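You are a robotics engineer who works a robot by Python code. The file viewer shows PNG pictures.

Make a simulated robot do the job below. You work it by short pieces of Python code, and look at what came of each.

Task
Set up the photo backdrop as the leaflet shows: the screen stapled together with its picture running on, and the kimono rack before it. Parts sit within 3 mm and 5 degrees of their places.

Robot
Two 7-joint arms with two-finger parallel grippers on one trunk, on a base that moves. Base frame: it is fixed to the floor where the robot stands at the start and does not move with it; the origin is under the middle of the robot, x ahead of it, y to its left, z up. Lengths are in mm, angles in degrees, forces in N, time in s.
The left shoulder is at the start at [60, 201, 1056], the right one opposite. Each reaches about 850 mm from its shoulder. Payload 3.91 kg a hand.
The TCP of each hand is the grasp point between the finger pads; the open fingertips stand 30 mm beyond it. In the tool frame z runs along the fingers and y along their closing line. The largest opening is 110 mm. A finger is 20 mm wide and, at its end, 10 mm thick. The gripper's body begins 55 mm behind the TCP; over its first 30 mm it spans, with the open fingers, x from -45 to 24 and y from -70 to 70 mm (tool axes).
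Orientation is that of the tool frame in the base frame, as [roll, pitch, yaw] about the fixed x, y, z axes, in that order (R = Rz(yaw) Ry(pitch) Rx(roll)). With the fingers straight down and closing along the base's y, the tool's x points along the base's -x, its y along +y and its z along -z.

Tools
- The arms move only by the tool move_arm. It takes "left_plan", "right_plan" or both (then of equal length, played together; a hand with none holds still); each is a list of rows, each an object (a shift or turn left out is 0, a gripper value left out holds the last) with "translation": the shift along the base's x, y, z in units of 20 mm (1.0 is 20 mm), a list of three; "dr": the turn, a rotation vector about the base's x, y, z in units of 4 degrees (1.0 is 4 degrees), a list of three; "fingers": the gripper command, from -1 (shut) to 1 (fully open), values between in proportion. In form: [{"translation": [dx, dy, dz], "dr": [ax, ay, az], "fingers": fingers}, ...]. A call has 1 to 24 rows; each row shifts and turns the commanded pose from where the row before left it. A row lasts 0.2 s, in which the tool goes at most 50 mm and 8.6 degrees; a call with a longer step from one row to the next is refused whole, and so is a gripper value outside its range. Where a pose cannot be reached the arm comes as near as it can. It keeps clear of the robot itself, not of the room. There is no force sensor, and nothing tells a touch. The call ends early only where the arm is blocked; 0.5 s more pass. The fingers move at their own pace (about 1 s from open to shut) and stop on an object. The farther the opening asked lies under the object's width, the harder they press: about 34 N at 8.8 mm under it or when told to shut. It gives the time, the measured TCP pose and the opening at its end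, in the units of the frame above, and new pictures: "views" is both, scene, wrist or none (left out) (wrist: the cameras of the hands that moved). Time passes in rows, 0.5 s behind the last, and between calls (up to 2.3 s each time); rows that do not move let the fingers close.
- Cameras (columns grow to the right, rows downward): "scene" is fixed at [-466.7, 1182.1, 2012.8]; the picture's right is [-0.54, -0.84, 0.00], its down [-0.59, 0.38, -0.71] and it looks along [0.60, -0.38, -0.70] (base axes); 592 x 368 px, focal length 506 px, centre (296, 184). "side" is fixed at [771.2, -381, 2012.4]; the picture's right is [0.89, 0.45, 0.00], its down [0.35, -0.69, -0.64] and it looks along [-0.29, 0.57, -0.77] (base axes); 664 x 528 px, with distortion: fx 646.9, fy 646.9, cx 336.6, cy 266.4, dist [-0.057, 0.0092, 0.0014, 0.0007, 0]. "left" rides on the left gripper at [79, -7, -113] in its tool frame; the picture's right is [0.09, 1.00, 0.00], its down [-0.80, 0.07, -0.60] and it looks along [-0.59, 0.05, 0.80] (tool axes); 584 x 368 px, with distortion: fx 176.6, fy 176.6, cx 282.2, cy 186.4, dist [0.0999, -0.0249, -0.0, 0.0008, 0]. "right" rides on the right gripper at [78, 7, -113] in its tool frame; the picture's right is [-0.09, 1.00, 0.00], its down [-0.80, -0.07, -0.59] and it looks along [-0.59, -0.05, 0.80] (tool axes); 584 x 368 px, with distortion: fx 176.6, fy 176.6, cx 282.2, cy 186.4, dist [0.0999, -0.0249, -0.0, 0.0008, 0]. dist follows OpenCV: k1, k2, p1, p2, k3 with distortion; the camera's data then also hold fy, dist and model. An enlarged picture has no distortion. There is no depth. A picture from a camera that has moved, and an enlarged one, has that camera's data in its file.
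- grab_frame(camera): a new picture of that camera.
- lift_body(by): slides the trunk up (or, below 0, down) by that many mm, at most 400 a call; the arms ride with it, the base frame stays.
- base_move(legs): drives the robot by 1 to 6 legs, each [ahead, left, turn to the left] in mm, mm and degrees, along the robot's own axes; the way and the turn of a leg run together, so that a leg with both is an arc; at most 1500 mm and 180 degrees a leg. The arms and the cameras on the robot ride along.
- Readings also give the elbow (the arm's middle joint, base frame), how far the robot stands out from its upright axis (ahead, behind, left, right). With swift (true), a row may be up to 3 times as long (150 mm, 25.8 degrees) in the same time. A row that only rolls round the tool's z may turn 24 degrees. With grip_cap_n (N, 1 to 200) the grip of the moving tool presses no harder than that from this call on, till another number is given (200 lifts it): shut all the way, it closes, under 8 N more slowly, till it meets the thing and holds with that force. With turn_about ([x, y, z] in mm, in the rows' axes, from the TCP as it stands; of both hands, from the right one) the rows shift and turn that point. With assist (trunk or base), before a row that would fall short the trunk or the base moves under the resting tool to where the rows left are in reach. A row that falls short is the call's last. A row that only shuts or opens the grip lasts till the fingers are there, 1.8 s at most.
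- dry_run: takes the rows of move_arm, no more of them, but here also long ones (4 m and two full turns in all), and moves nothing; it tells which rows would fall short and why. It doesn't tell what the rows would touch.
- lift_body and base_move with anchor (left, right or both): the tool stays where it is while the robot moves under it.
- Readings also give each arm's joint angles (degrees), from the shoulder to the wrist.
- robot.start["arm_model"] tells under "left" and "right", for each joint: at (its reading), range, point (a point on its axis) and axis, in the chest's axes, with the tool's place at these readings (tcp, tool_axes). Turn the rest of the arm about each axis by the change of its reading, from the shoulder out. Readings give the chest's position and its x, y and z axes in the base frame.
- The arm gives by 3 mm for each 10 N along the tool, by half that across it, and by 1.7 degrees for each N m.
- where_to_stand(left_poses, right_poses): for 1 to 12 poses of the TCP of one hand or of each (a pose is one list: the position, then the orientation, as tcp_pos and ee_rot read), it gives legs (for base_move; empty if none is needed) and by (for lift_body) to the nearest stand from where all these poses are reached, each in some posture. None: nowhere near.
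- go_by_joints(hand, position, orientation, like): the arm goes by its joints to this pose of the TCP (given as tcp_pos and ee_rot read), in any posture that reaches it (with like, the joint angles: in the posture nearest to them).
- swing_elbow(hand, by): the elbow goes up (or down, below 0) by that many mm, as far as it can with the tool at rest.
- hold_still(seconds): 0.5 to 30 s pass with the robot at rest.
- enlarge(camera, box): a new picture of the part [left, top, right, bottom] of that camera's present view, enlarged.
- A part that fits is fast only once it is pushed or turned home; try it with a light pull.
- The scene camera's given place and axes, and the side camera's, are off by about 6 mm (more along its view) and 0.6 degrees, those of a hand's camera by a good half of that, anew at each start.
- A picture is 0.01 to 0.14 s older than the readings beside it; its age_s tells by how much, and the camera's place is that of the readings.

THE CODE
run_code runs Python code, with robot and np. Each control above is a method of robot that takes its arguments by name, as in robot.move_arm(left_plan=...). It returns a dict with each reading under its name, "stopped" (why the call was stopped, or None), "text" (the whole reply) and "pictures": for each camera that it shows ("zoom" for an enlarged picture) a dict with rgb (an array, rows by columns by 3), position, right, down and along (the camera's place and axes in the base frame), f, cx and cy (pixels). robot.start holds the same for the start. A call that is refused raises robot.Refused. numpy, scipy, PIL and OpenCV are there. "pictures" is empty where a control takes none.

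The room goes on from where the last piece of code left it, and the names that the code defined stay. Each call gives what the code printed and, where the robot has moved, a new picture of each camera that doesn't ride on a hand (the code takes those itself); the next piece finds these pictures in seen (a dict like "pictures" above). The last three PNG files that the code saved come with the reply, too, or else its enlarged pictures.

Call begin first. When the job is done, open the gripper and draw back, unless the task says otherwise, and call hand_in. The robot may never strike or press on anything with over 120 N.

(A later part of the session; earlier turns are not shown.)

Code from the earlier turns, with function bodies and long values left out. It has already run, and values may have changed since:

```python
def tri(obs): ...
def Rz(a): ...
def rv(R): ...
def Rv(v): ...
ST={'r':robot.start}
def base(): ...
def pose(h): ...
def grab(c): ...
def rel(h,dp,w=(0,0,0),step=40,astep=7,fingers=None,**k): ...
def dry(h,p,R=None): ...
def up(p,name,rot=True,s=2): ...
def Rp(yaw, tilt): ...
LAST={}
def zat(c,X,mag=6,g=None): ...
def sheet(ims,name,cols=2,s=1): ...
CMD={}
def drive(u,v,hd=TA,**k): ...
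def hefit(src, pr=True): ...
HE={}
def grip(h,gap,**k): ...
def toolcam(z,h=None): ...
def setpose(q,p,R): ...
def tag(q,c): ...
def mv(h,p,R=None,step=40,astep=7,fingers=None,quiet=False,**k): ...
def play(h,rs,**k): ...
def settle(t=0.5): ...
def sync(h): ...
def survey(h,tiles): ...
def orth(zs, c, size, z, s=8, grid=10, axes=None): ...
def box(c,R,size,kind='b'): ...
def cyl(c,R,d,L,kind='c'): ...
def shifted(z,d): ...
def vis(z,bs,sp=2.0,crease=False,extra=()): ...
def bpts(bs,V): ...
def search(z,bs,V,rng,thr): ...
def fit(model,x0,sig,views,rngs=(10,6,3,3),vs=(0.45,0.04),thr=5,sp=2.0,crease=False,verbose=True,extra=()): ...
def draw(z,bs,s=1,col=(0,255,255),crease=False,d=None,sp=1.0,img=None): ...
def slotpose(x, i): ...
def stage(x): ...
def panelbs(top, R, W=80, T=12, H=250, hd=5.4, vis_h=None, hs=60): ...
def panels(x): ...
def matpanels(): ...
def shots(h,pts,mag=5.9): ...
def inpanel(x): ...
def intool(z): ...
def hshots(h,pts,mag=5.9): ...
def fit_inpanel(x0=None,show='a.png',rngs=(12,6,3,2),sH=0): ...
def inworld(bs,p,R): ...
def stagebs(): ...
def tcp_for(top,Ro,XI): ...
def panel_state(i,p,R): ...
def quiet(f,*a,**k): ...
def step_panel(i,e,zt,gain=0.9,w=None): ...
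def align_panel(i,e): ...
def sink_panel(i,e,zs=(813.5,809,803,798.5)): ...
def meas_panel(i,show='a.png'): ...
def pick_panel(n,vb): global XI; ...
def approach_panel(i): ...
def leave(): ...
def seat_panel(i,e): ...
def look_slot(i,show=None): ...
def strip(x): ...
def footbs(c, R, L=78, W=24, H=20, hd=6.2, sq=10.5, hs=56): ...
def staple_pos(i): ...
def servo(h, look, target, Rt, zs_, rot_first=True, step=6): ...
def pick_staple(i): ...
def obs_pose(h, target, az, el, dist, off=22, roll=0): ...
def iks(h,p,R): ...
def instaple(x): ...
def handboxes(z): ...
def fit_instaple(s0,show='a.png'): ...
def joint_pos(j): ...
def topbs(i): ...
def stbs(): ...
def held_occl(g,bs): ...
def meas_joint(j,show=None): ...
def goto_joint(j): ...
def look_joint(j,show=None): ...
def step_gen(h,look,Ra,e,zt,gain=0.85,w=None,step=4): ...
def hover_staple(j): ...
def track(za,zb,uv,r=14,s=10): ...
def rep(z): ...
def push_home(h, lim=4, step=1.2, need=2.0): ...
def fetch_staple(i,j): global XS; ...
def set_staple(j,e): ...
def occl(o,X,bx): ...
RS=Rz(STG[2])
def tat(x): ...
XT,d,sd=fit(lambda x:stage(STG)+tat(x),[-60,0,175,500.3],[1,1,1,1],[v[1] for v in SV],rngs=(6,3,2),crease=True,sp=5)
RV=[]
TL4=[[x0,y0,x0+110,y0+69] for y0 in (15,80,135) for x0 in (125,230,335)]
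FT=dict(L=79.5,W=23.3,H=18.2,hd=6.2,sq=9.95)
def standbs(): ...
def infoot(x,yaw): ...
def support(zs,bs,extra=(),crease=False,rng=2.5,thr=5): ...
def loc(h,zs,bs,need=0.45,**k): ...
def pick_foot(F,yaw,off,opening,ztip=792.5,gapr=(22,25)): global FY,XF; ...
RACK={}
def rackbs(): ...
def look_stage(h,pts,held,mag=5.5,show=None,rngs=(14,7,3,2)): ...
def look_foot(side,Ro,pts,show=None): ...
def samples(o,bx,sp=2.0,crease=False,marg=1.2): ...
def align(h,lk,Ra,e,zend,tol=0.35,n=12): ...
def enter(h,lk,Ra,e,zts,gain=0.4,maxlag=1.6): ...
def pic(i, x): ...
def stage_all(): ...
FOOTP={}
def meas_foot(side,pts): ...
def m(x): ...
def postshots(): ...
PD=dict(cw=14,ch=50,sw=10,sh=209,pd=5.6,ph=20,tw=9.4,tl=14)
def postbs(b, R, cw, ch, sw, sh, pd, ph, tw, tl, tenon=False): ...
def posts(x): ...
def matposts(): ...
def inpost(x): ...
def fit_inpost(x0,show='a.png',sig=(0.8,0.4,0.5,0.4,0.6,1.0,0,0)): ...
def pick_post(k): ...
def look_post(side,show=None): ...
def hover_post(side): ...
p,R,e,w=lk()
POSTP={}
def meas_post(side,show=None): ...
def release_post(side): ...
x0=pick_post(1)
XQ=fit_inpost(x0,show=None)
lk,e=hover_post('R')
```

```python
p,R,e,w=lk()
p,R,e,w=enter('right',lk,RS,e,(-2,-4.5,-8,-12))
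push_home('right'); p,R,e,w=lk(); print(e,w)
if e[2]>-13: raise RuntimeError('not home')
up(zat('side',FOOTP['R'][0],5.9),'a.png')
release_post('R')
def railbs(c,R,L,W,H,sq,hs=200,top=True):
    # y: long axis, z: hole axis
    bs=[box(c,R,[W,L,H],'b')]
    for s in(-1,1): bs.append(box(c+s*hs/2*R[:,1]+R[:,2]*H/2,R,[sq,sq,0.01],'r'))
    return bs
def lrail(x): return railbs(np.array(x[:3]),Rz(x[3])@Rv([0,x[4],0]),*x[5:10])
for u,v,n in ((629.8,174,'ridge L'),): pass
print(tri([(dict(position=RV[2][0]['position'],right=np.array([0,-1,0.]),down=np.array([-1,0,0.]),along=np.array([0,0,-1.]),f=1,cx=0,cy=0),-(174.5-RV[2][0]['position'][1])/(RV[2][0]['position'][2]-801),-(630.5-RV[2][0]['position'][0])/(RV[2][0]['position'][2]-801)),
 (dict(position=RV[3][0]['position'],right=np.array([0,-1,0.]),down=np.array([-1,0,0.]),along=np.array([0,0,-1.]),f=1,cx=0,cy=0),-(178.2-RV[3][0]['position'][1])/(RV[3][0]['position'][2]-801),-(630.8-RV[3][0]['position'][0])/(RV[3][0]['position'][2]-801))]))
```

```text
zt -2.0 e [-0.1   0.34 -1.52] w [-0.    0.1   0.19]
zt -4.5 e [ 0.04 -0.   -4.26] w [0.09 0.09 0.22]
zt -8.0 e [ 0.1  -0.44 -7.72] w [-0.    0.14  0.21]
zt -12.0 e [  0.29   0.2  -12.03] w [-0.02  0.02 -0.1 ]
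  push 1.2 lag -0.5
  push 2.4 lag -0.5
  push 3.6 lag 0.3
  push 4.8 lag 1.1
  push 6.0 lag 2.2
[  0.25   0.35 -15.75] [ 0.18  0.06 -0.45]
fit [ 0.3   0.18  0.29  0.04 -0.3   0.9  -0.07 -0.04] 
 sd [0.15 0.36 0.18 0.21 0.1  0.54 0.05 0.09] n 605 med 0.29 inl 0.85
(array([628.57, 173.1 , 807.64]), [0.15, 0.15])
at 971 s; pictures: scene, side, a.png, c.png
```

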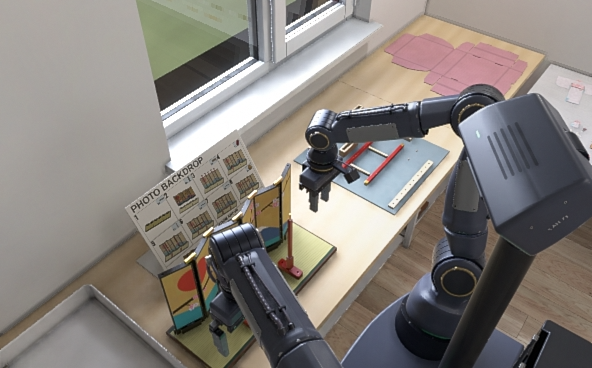

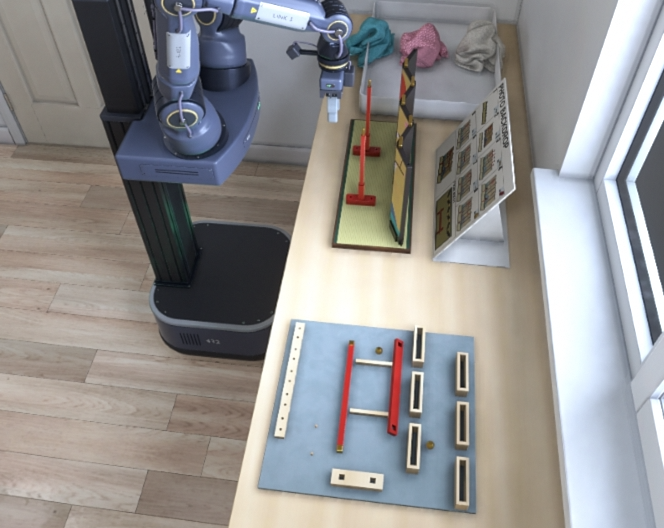

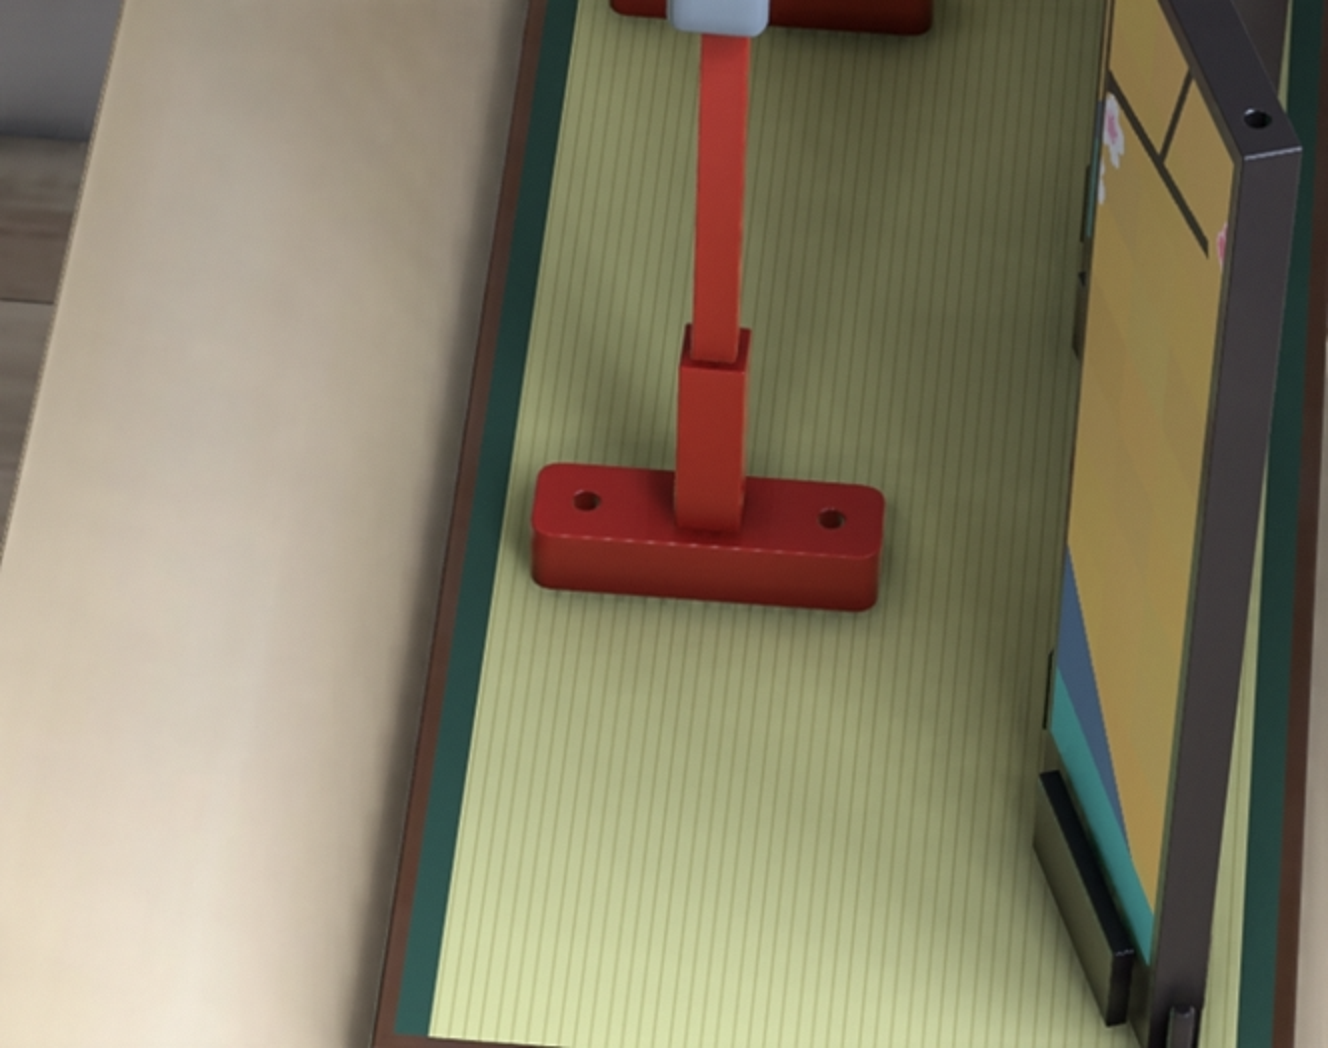

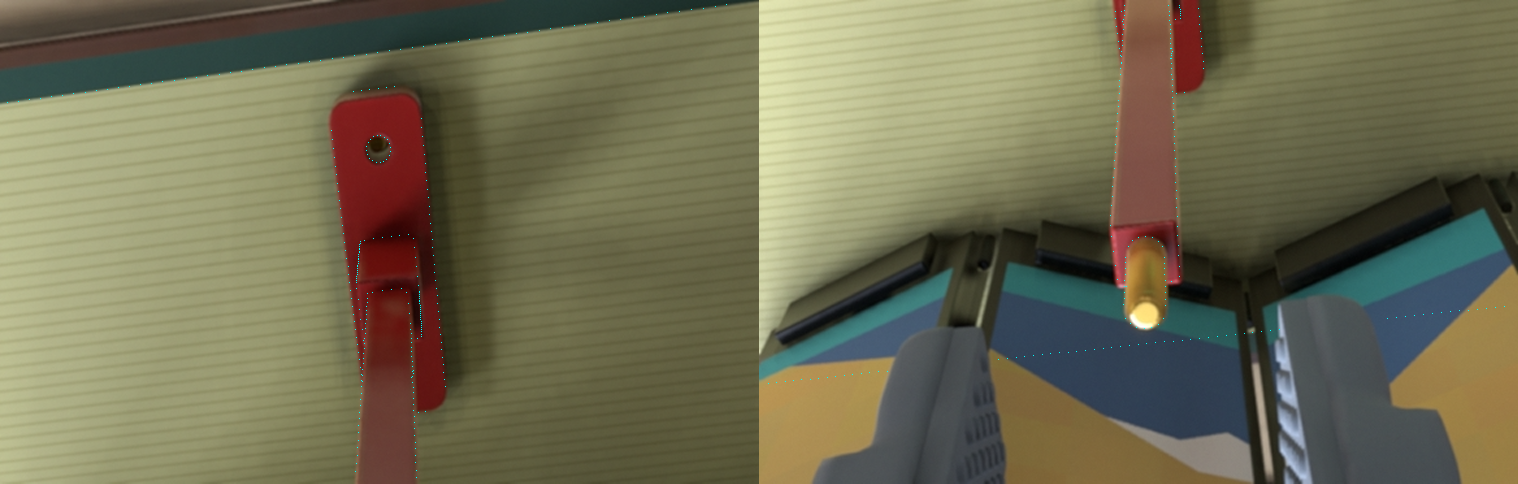

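```python
drive(80,230); sync('right'); sync('left')
LV=[]
def railshots(): settle(); return shots('right',[[632,v,800] for v in(165,105,60,-10,-45)],5.5)
for p,yaw,tl in (([635,-90,880],90,15),([650,60,900],0,0),([690,60,900],0,0),([632,205,880],-90,15)):
    mv('right',[p[0],p[1],960],Rp(yaw,tl),quiet=True); mv('right',p,Rp(yaw,tl)); LV.append(railshots()); mv('right',[p[0],p[1],960],quiet=True)
x0=[630.5,60.5,798,0,40,226,18,10,10.4,200]
xl,dl,sd=fit(lrail,x0,[2,2,2,1,5,3,1,1,1,0.3],[v[1] for v in LV]+[RV[2][1],RV[3][1]],rngs=(14,8,4,2),sp=3,crease=True,extra=standbs()); print(dl)
sheet([draw(LV[k][1][j],lrail(xl),1.3,d=dl[k],sp=2,crease=True) for k,j in((0,4),(3,0),(1,0),(2,4))],'a.png')
```

```text
base (array([ 85.56, 234.48]), 20.5)
right at [633.68 -89.85 880.  ] err [-1.32  0.15 -0.  ] [ 0.    0.1  -0.17] q [  27.   54.   10.   74.  -16.   52. -101.]
right at [648.33  60.61 900.2 ] err [-1.67  0.61  0.2 ] [0.  0.  0.2] q [-12.  57. -18.  80.  -6.  45.   7.]
right at [689.3   59.43 897.3 ] err [-0.7  -0.57 -2.7 ] [ 0.  -0.1  0.1] q [-10.  62. -17.  68.  -6.  52.   6.]
right at [631.39 204.7  879.2 ] err [-0.61 -0.3  -0.8 ] [-0.1  -0.19  0.15] q [-44.  79. -43.  70.  14.  54. 107.]
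fit [633.09  60.   798.08   0.04  37.92 225.83  19.57   9.55  11.   200.37] 
 sd [0.2  0.21 0.28 0.02 0.26 0.26 0.11 0.06 0.08 0.22] n 1543 med 0.30 inl 0.96
[[ 0.63  0.3   0.24  0.01 -0.02 -0.02]
 [-0.37  0.2  -0.68  0.    0.02  0.02]
 [ 0.28  0.46  0.21  0.02 -0.02 -0.02]
 [-0.28 -0.49  0.34 -0.02  0.01  0.  ]
 [ 0.09 -0.09 -0.33 -0.    0.    0.01]
 [-0.48 -0.35  0.22  0.    0.02 -0.02]]
at 996 s; pictures: scene, side, a.png
```

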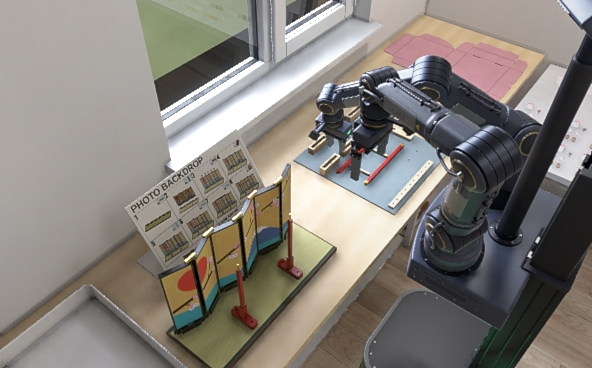

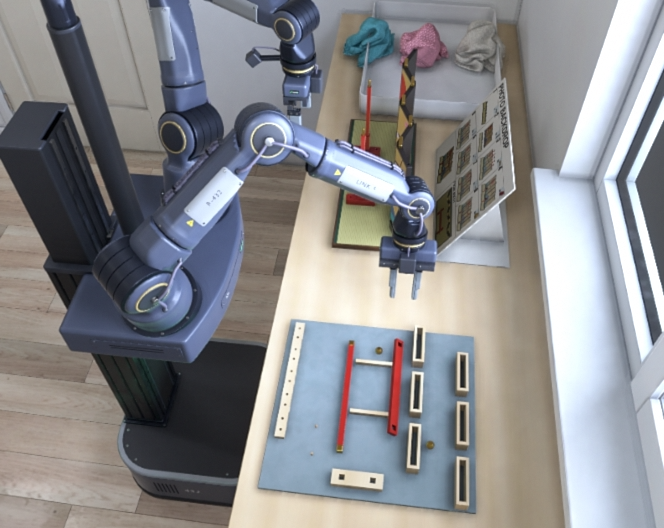

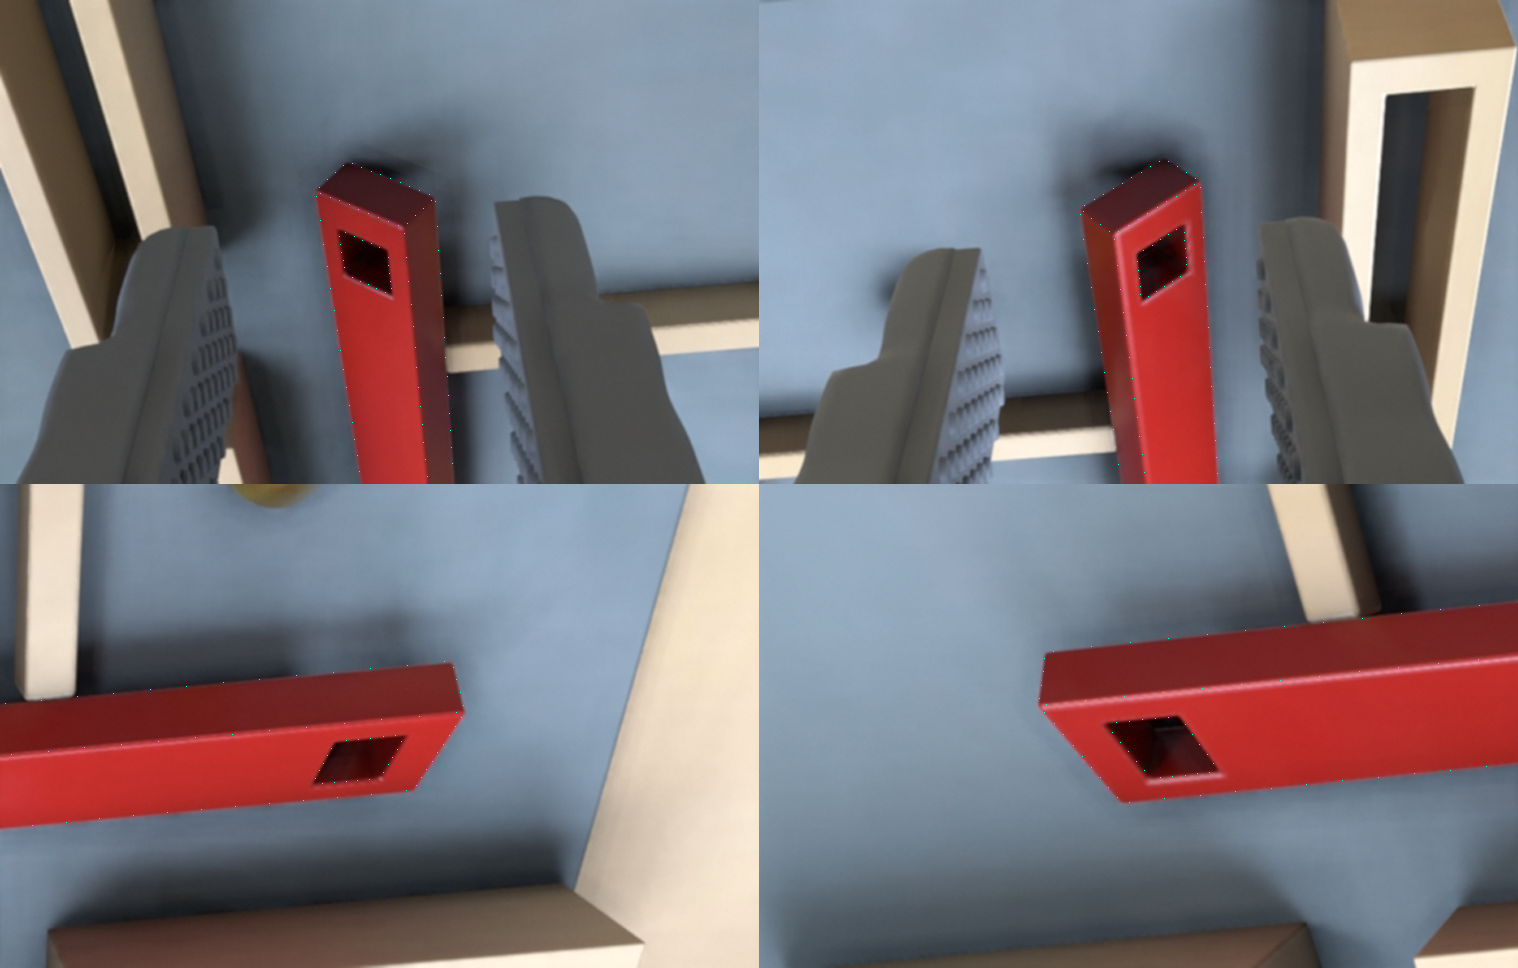

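```python
XL=xl.copy(); XL[9]=200
mv('right',[600,60,1080],Rp(0,0),quiet=True); mv('right',[600,60,1080],Rp(90,0))
def sleepers(): return [box([582,v,794.4],Rz(0.08),[80,8,12.2],'o') for v in(110.3,-9.7)]
c=XL[:3].copy(); Rt=Rp(90,0)
mv('right',[c[0],c[1],930],Rt,quiet=True); grip('right',28); mv('right',[c[0],c[1],865],Rt,step=25)
def look():
    settle(); g,zs=shots('right',[c+[0,-90,0],c+[0,-30,0],c+[0,15,0]],5.5)
    return quiet(loc,'right',zs,lrail(XL),rngs=(14,7,3,2),vs=(1.2,0.04),setc=False,extra=standbs()+sleepers(),crease=True)
p,R=servo('right',look,c,Rt,(848,834,826,821))
sheet([draw(z,lrail(XL),1.3,sp=2,crease=True) for z in LAST['zs'][::2]],'a.png')
```

```text
right at [ 598.79   60.76 1078.4 ] err [-1.21  0.76 -1.6 ] [0.1 0.1 0. ] q [-12.  33.  -5.  86. -19.  66. -73.]
right at [631.99  59.   863.5 ] err [-1.1 -1.  -1.5] [ 0.1  0.2 -0.1] q [ -4.  59.  -8.  82. -21.  41. -73.]
  e [-0.7   0.6   0.94] [-0.06 -0.24 -0.12]
  e [ 0.05  0.05 -1.54] [-0.07 -0.26 -0.06]
  e [ 0.03 -0.65  0.08] [-0.1  -0.25 -0.06]
  e [0.12 0.36 1.28] [-0.06 -0.27 -0.07]
at 1011 s; pictures: scene, side, a.png
```

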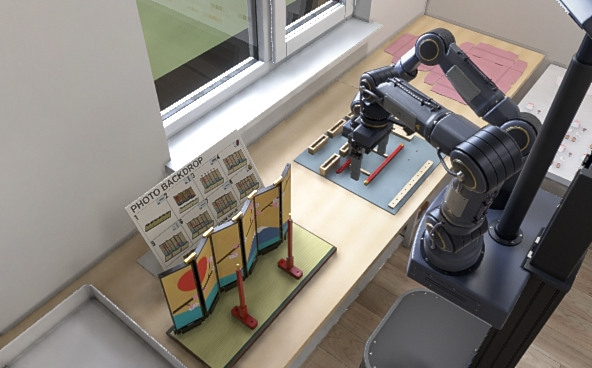

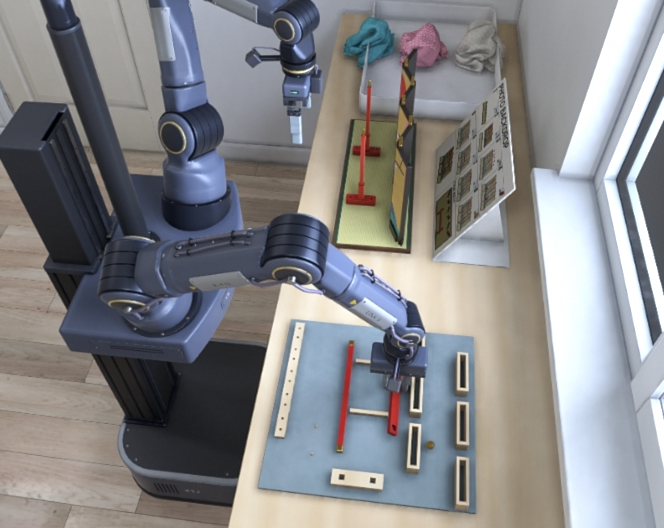

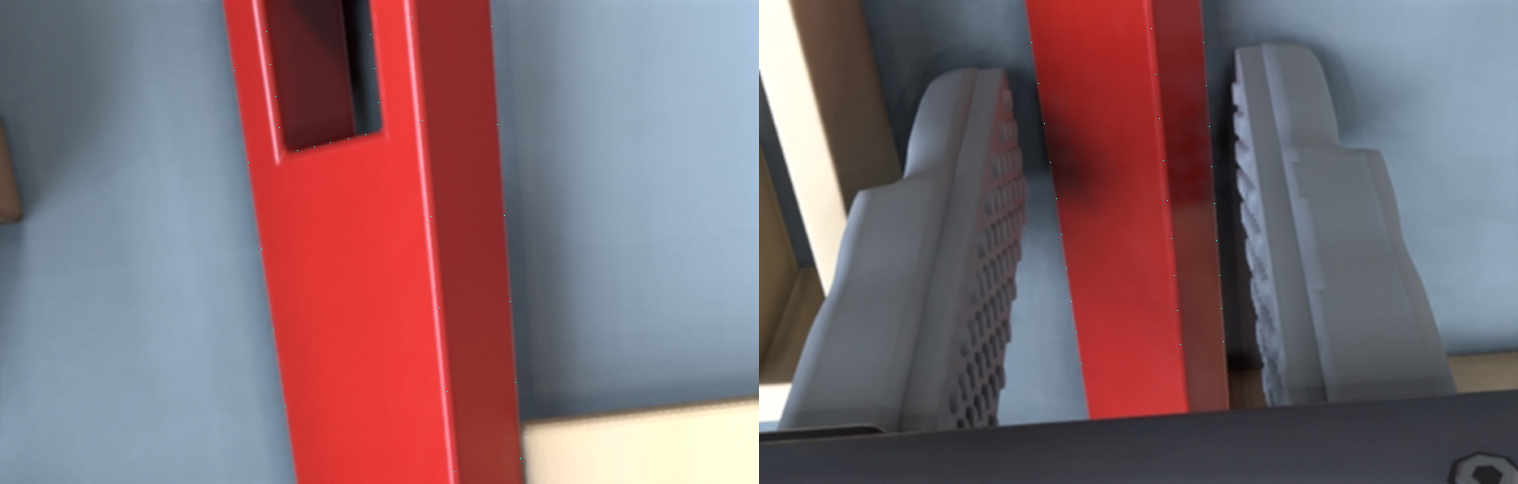

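```python
import inspect
print(pose('right')); print(base())
print(POSTP, PD, XL)
```

```text
(array([632.76,  60.53, 821.5 ]), array([[-0.  , -1.  ,  0.01],
       [-1.  ,  0.  , -0.  ],
       [ 0.  , -0.01, -1.  ]]))
(array([ 85.5 , 234.61]), 20.5)
{'L': (array([503.48, 796.17, 814.66]), array([[ 1.  , -0.03, -0.  ],
       [ 0.03,  1.  ,  0.  ],
       [-0.  , -0.  ,  1.  ]])), 'R': (array([506.49, 597.04, 814.72]), array([[ 1.  , -0.02, -0.  ],
       [ 0.02,  1.  ,  0.  ],
       [ 0.  , -0.  ,  1.  ]]))} {'cw': 14.26, 'ch': 49.9, 'sw': 9.31, 'sh': 210.2, 'pd': 5.8, 'ph': 19.8, 'tw': 9.4, 'tl': 14} [633.09  60.   798.08   0.04  37.92 225.83  19.57   9.55  11.   200.  ]
at 1011 s; pictures: none, as the robot has not moved
```

```python
import dis
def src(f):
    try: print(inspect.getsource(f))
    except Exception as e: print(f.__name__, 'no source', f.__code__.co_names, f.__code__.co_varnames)
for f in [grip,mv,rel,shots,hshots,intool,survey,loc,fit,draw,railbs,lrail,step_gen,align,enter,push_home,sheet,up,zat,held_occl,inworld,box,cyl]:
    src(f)
g=grab('right'); up(g,'r.png')
```

```text
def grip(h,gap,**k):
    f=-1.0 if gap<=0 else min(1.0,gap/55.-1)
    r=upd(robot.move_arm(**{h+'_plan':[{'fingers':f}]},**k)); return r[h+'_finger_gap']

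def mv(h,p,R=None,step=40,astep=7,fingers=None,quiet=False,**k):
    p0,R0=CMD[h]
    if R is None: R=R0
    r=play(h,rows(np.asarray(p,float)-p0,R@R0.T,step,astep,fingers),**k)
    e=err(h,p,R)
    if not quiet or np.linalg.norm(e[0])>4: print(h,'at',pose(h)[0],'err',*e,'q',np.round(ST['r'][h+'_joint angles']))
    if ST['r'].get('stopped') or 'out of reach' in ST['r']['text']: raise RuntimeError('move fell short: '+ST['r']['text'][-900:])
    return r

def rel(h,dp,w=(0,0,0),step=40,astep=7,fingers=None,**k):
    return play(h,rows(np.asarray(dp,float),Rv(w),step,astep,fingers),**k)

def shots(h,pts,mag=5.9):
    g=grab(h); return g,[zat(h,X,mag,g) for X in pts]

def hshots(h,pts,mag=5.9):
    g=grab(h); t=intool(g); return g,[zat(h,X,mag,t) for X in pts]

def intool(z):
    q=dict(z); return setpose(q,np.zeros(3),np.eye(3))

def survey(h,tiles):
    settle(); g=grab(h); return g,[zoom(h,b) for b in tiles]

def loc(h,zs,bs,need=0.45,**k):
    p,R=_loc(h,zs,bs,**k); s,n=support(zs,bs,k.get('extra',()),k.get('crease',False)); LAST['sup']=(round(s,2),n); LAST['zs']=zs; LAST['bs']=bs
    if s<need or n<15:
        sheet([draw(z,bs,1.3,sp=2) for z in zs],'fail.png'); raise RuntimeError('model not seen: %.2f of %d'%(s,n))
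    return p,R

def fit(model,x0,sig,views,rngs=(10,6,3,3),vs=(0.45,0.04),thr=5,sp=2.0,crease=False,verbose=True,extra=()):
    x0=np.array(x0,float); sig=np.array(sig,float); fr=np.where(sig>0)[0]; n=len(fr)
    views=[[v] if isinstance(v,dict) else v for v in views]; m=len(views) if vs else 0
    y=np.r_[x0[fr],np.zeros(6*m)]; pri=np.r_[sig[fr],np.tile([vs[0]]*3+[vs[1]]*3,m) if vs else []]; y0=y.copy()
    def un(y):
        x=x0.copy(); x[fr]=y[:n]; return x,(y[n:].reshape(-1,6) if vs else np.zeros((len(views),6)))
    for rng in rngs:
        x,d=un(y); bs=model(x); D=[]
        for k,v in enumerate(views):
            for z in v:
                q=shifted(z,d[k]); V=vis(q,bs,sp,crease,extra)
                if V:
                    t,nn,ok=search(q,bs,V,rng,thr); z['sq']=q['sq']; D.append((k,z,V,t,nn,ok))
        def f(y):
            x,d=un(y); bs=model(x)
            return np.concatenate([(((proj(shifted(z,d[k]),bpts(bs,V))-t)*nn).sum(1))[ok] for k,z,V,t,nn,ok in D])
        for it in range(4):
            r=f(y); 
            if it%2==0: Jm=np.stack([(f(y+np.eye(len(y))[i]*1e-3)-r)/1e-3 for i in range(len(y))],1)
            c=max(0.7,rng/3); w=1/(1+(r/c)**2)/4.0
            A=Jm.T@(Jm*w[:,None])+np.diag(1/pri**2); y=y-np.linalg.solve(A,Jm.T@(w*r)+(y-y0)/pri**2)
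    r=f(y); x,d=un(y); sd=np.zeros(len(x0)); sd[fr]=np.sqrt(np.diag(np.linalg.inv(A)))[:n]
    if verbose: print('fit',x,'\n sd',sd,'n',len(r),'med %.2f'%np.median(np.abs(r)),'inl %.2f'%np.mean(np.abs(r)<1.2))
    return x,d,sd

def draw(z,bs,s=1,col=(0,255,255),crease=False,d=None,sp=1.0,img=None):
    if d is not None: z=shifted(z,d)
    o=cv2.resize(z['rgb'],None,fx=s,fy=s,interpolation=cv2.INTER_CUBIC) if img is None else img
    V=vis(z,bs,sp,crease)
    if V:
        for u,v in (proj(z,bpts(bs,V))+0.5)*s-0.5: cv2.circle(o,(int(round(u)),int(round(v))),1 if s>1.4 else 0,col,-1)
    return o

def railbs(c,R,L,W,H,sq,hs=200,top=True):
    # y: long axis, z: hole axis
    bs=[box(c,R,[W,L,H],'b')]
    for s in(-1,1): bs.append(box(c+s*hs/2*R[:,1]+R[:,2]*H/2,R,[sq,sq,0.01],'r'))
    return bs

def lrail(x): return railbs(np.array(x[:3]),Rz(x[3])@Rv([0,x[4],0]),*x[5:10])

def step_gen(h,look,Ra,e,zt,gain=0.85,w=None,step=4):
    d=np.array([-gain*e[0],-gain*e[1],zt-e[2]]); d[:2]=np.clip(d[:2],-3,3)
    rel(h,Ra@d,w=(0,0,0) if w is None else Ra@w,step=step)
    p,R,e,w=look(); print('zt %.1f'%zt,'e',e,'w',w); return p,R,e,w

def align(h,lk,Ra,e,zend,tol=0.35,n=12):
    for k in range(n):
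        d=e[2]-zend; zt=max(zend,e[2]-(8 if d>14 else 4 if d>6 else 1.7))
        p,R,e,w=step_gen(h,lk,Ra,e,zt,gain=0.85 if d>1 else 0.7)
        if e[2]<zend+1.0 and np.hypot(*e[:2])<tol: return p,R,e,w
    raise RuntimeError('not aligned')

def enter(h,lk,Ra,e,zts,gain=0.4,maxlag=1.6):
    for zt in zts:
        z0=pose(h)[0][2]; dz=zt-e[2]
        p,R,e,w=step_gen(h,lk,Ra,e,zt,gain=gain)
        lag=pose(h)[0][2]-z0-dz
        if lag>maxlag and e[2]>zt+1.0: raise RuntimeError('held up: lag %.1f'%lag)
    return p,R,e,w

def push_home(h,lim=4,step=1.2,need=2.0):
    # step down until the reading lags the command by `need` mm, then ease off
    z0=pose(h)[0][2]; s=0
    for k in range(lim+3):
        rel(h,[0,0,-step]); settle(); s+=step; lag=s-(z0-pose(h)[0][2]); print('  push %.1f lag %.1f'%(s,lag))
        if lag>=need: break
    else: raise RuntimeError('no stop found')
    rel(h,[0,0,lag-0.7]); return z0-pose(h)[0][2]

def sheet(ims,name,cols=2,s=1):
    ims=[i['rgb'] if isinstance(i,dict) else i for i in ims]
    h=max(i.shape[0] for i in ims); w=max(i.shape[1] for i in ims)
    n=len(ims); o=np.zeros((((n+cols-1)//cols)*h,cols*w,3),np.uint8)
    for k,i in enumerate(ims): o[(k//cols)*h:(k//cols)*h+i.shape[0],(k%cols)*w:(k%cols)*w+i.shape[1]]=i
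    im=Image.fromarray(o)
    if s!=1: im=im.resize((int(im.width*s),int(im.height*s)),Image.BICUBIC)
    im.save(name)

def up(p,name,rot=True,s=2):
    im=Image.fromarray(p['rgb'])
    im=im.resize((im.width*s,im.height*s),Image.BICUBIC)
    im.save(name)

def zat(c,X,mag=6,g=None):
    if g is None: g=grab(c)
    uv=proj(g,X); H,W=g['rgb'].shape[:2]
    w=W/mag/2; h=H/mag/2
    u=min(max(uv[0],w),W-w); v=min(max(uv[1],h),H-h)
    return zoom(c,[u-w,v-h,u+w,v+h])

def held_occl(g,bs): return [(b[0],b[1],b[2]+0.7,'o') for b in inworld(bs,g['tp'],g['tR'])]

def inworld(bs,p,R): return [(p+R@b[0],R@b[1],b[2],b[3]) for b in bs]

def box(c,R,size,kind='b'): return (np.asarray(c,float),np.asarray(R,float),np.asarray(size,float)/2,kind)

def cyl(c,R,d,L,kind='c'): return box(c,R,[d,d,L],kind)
at 1011 s; pictures: r.png
```

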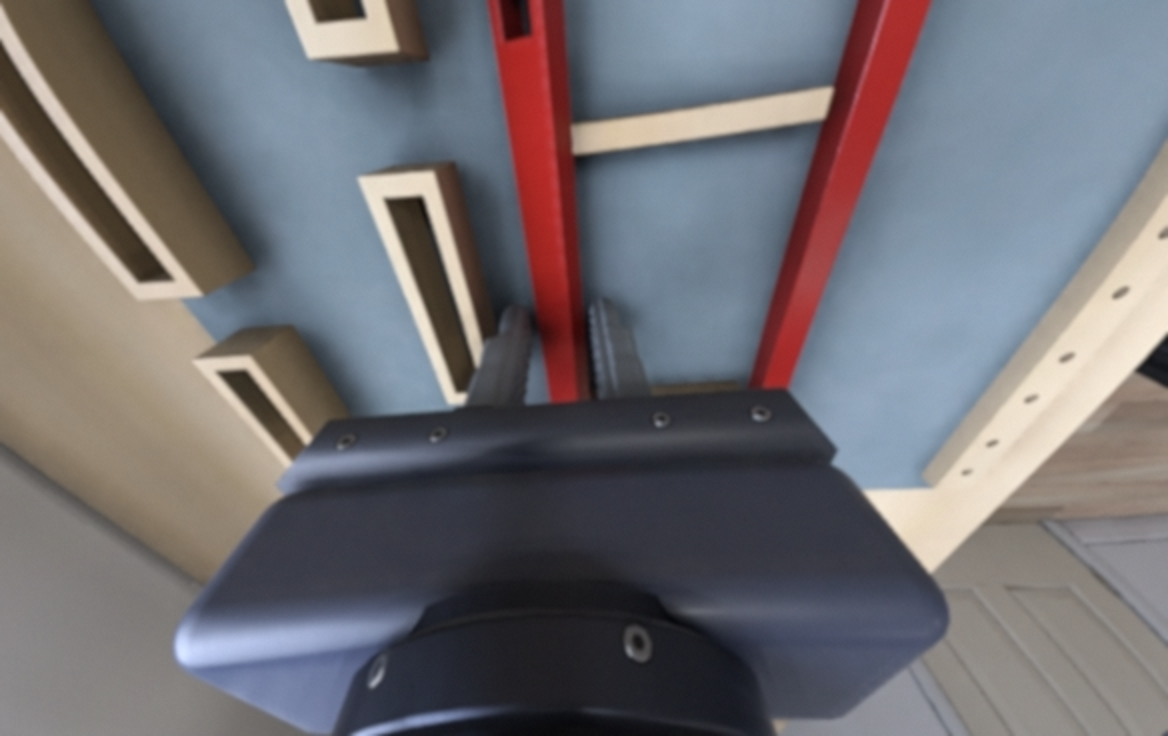

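```python
sync('right')
print(grip('right',0,grip_cap_n=10)); settle(1.0); print(ST['r']['right_finger_gap'])
g=grab('right'); up(g,'r.png')
```

```text
21.2
21.2
at 1013 s; pictures: scene, side, r.png
```

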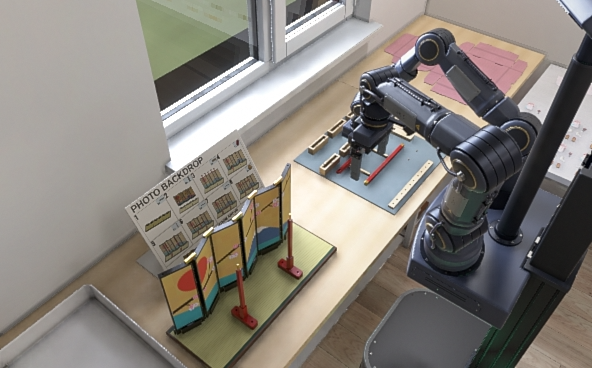

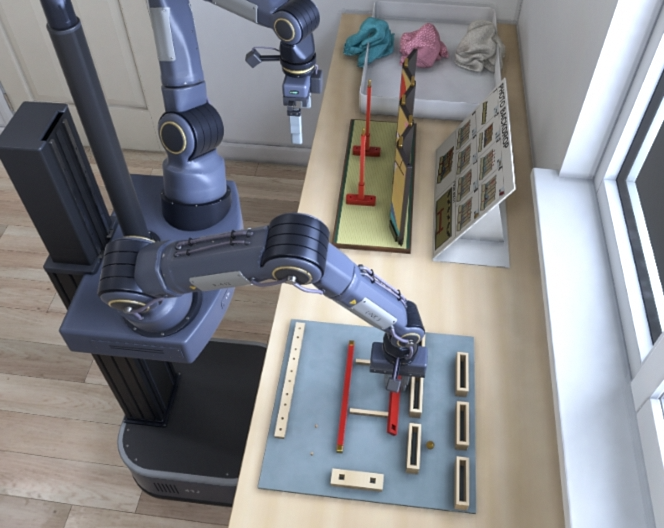

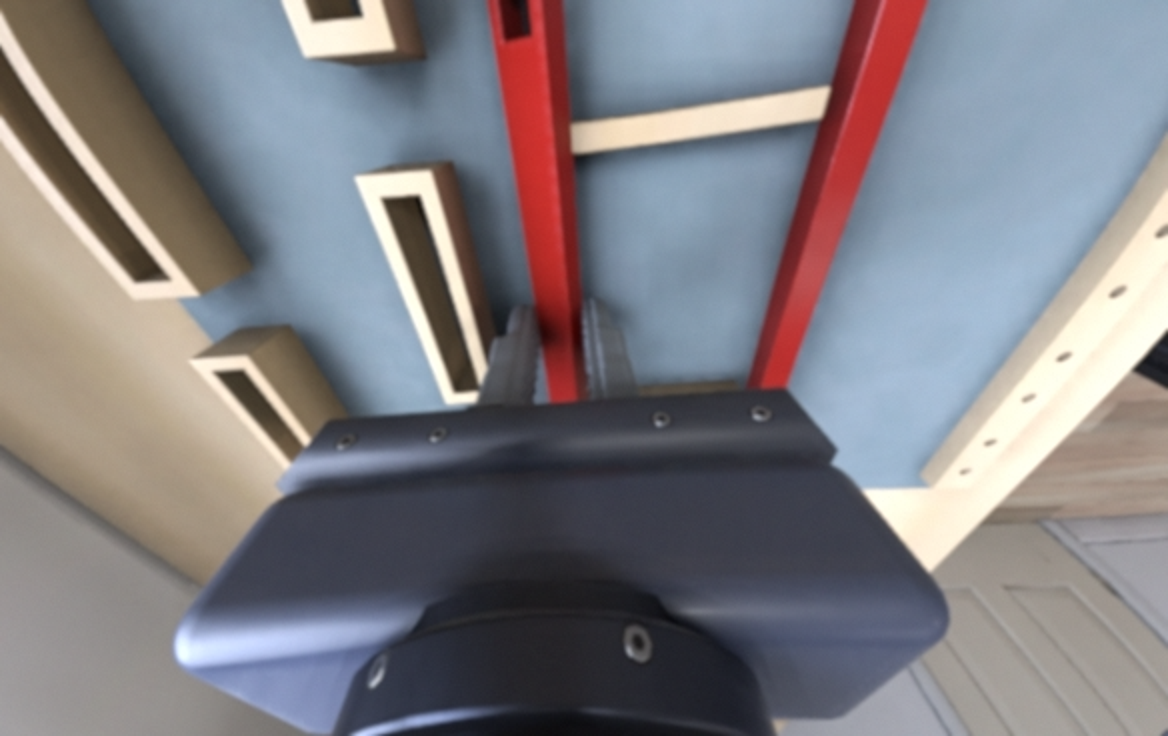

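```python
sync('right')
rel('right',[0.5,0,6],step=2); settle(); print(pose('right')[0],ST['r']['right_finger_gap'])
g1=grab('right')
rel('right',[0,0,17],step=3); settle(); print(pose('right')[0],ST['r']['right_finger_gap'])
g=grab('right'); sheet([g1,g],'r.png',cols=1,s=1.6)
```

```text
[633.29  61.09 827.9 ] 21.2
[632.3   61.02 845.2 ] 21.2
at 1017 s; pictures: scene, side, r.png
```

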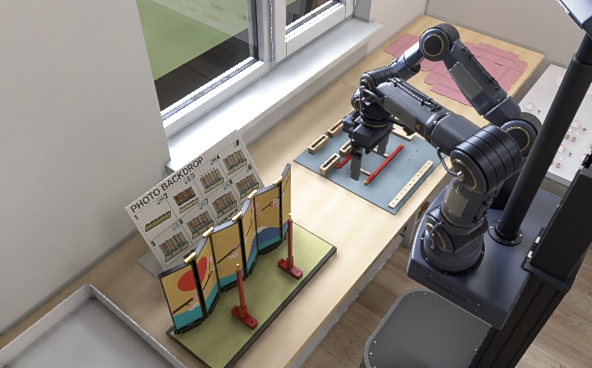

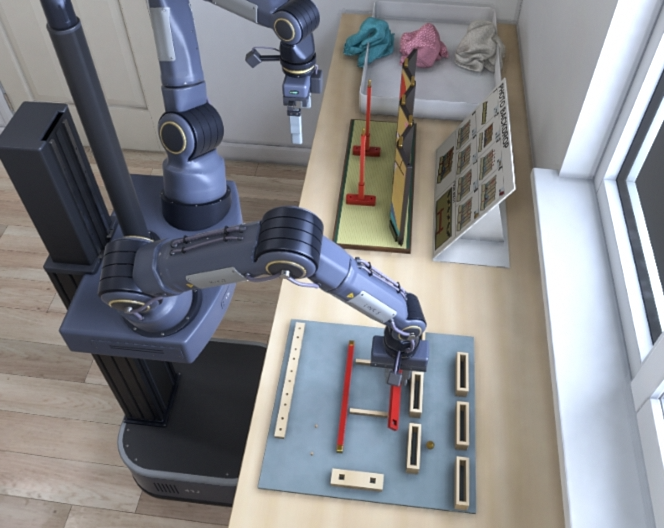

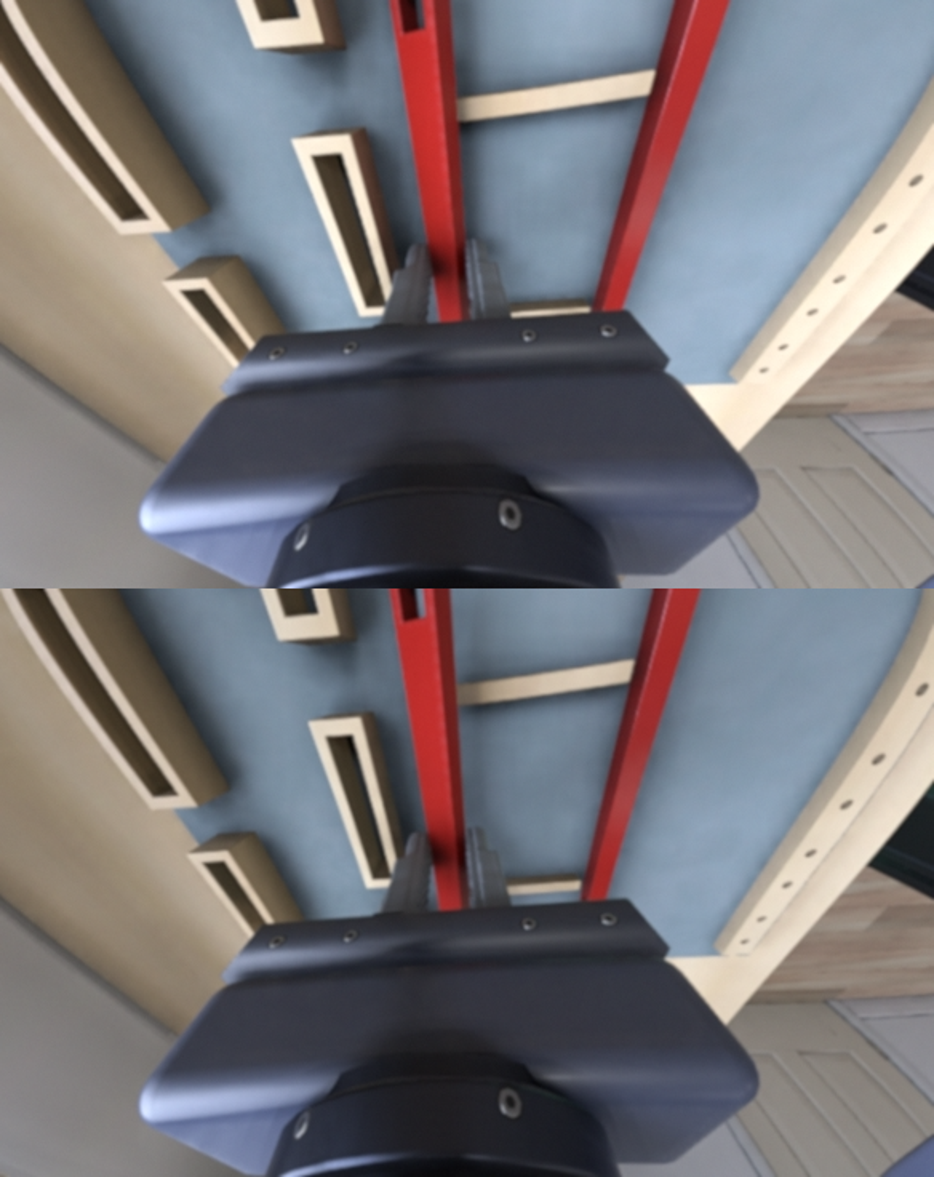

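```python
sync('right')
Rg=Rp(90,0)
ct=Rg.T@(np.array(XL[:3])-np.array([633.2,60.4,822.0])); print('rail centre in tool',ct)
Rt=Rv([0,-22,0])@Rg
C=np.array([590,18,823.])
print(dry('right',C-Rt@ct,Rt) if False else '')
mv('right',C-Rg@ct,Rg,step=6)
mv('right',C-Rt@ct,Rt,step=6,astep=2.5); settle()
print(ST['r']['right_finger_gap'])
g=grab('right'); up(g,'r.png')
```

```text
rail centre in tool [ 0.4   0.11 23.92]

right at [591.26  17.85 846.  ] err [ 1.16 -0.55 -0.92] [-0.1 -0.2 -0.1] q [ -0.  55.  -9.  93. -24.  33. -74.]
right at [581.82  18.52 844.5 ] err [ 0.68  0.12 -0.72] [ 0.  -0.2  0.4] q [-13.  55. -28. 111. -27.  -7. -65.]
21.2
at 1022 s; pictures: scene, side, r.png
```

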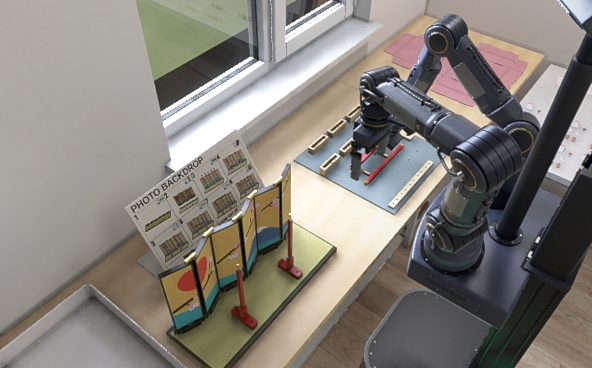

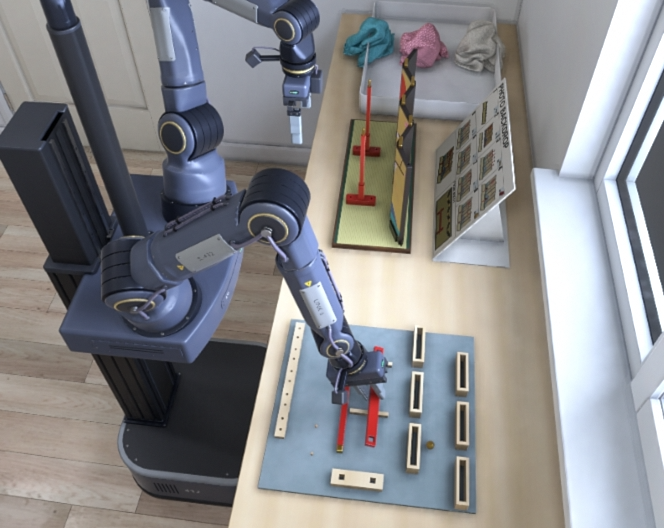

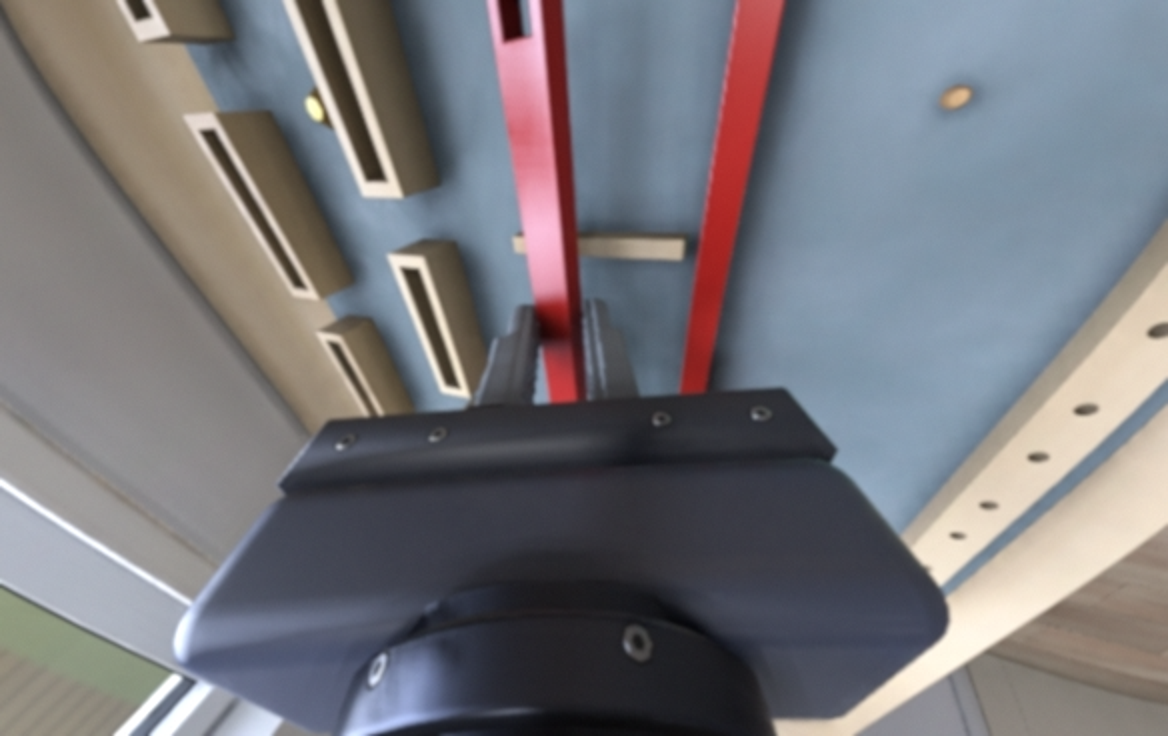

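```python
C=np.array([590,18,812.])
mv('right',C-Rt@ct,Rt,step=3); settle()
C=np.array([590,18,808.])
mv('right',C-Rt@ct,Rt,step=1.5); settle()
g1=grab('right')
print(grip('right',30)); settle()
g=grab('right'); sheet([g1,g],'r.png',cols=1,s=1.6)
```

```text
right at [581.21  18.   833.2 ] err [ 0.07 -0.4  -1.02] [ 0.1 -0.3  0.4] q [-13.  57. -28. 110. -26.  -8. -65.]
right at [582.1  18.1 829.8] err [ 0.96 -0.3  -0.42] [ 0.1 -0.3  0.3] q [-13.  58. -28. 110. -26.  -9. -65.]
30.3
at 1027 s; pictures: scene, side, r.png
```

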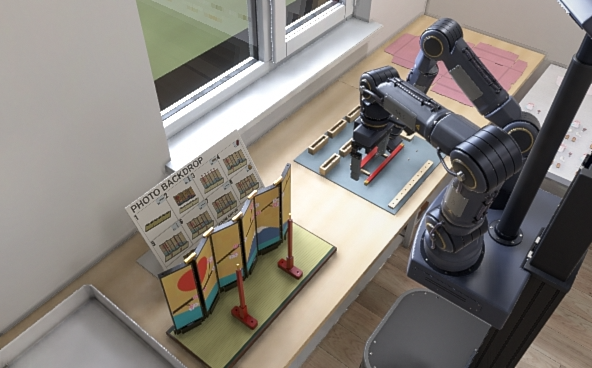

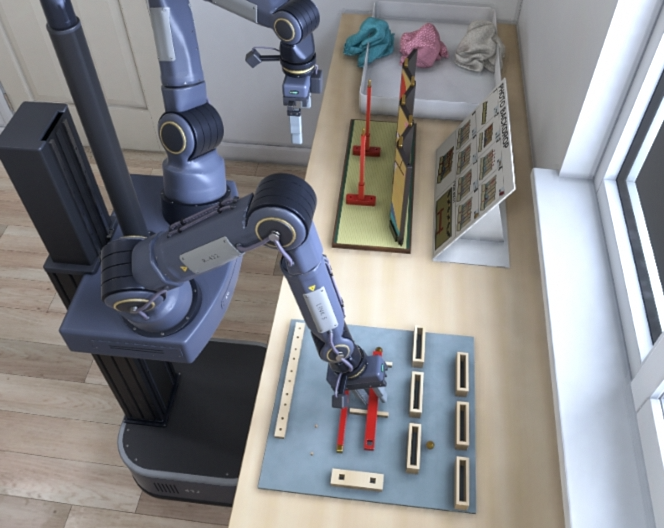

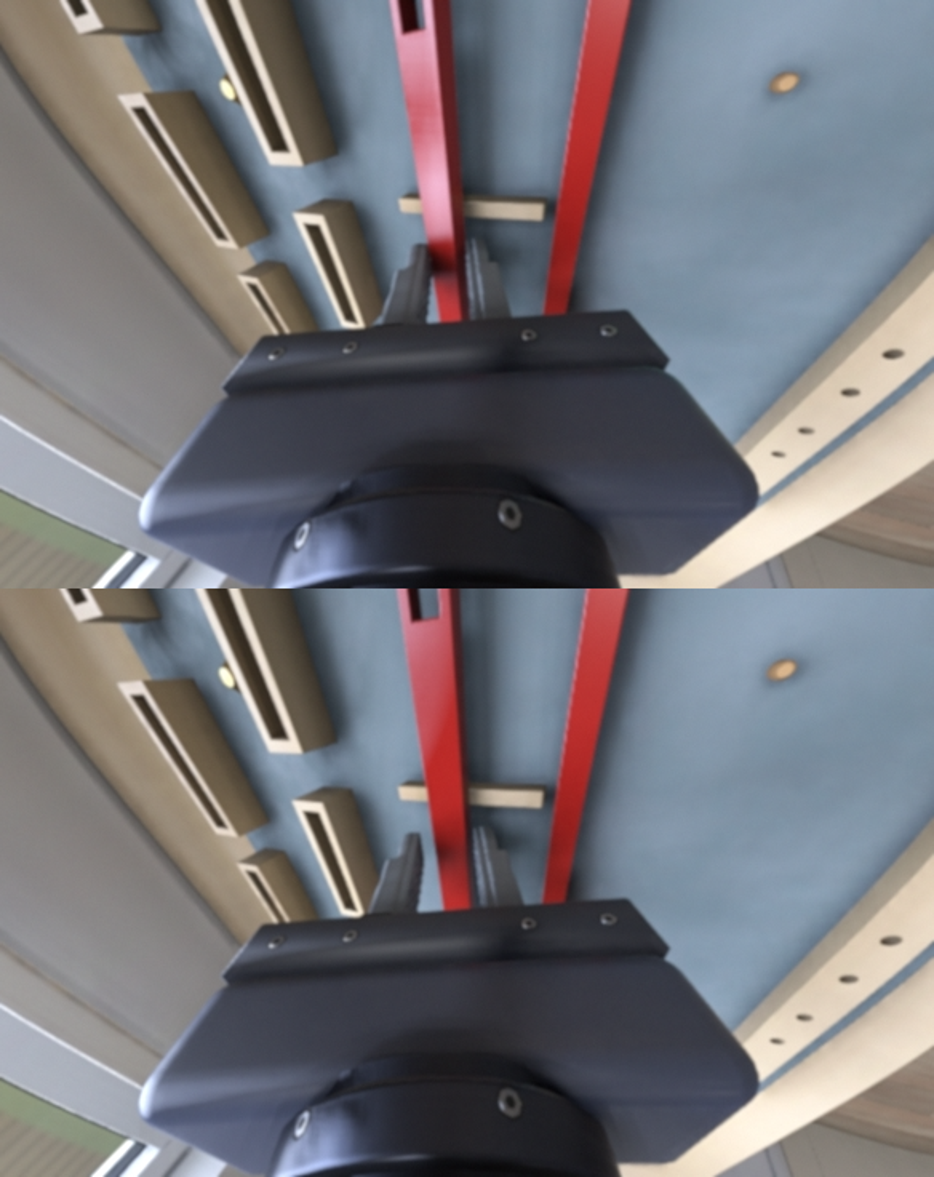

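```python
sync('right')
p,R=CMD['right']
mv('right',p-25*R[:,2],R,step=5)
mv('right',[575,30,880],Rp(90,0),step=15,astep=5)
print(grip('right',60,grip_cap_n=200))
print(TL4)
mv('right',[575,70,880],Rp(90,0),step=15)
gA,zA=survey('right',TL4)
up(gA,'r.png')
```

```text
right at [571.96  18.6  851.9 ] err [-1.07  1.22 -1.24] [ 0.04 -0.   -0.01] q [-14.  54. -28. 113. -27.  -8. -65.]
right at [572.45  31.08 879.6 ] err [-2.55  1.08 -0.4 ] [-0.1  0.  -0.2] q [ -3.  50.  -9.  98. -24.  34. -72.]
60.0
[[125, 15, 235, 84], [230, 15, 340, 84], [335, 15, 445, 84], [125, 80, 235, 149], [230, 80, 340, 149], [335, 80, 445, 149], [125, 135, 235, 204], [230, 135, 340, 204], [335, 135, 445, 204]]
right at [574.62  70.95 880.1 ] err [-0.38  0.95  0.1 ] [-0.2  0.  -0.2] q [ -8.  52.  -9.  97. -24.  35. -67.]
at 1032 s; pictures: scene, side, r.png
```

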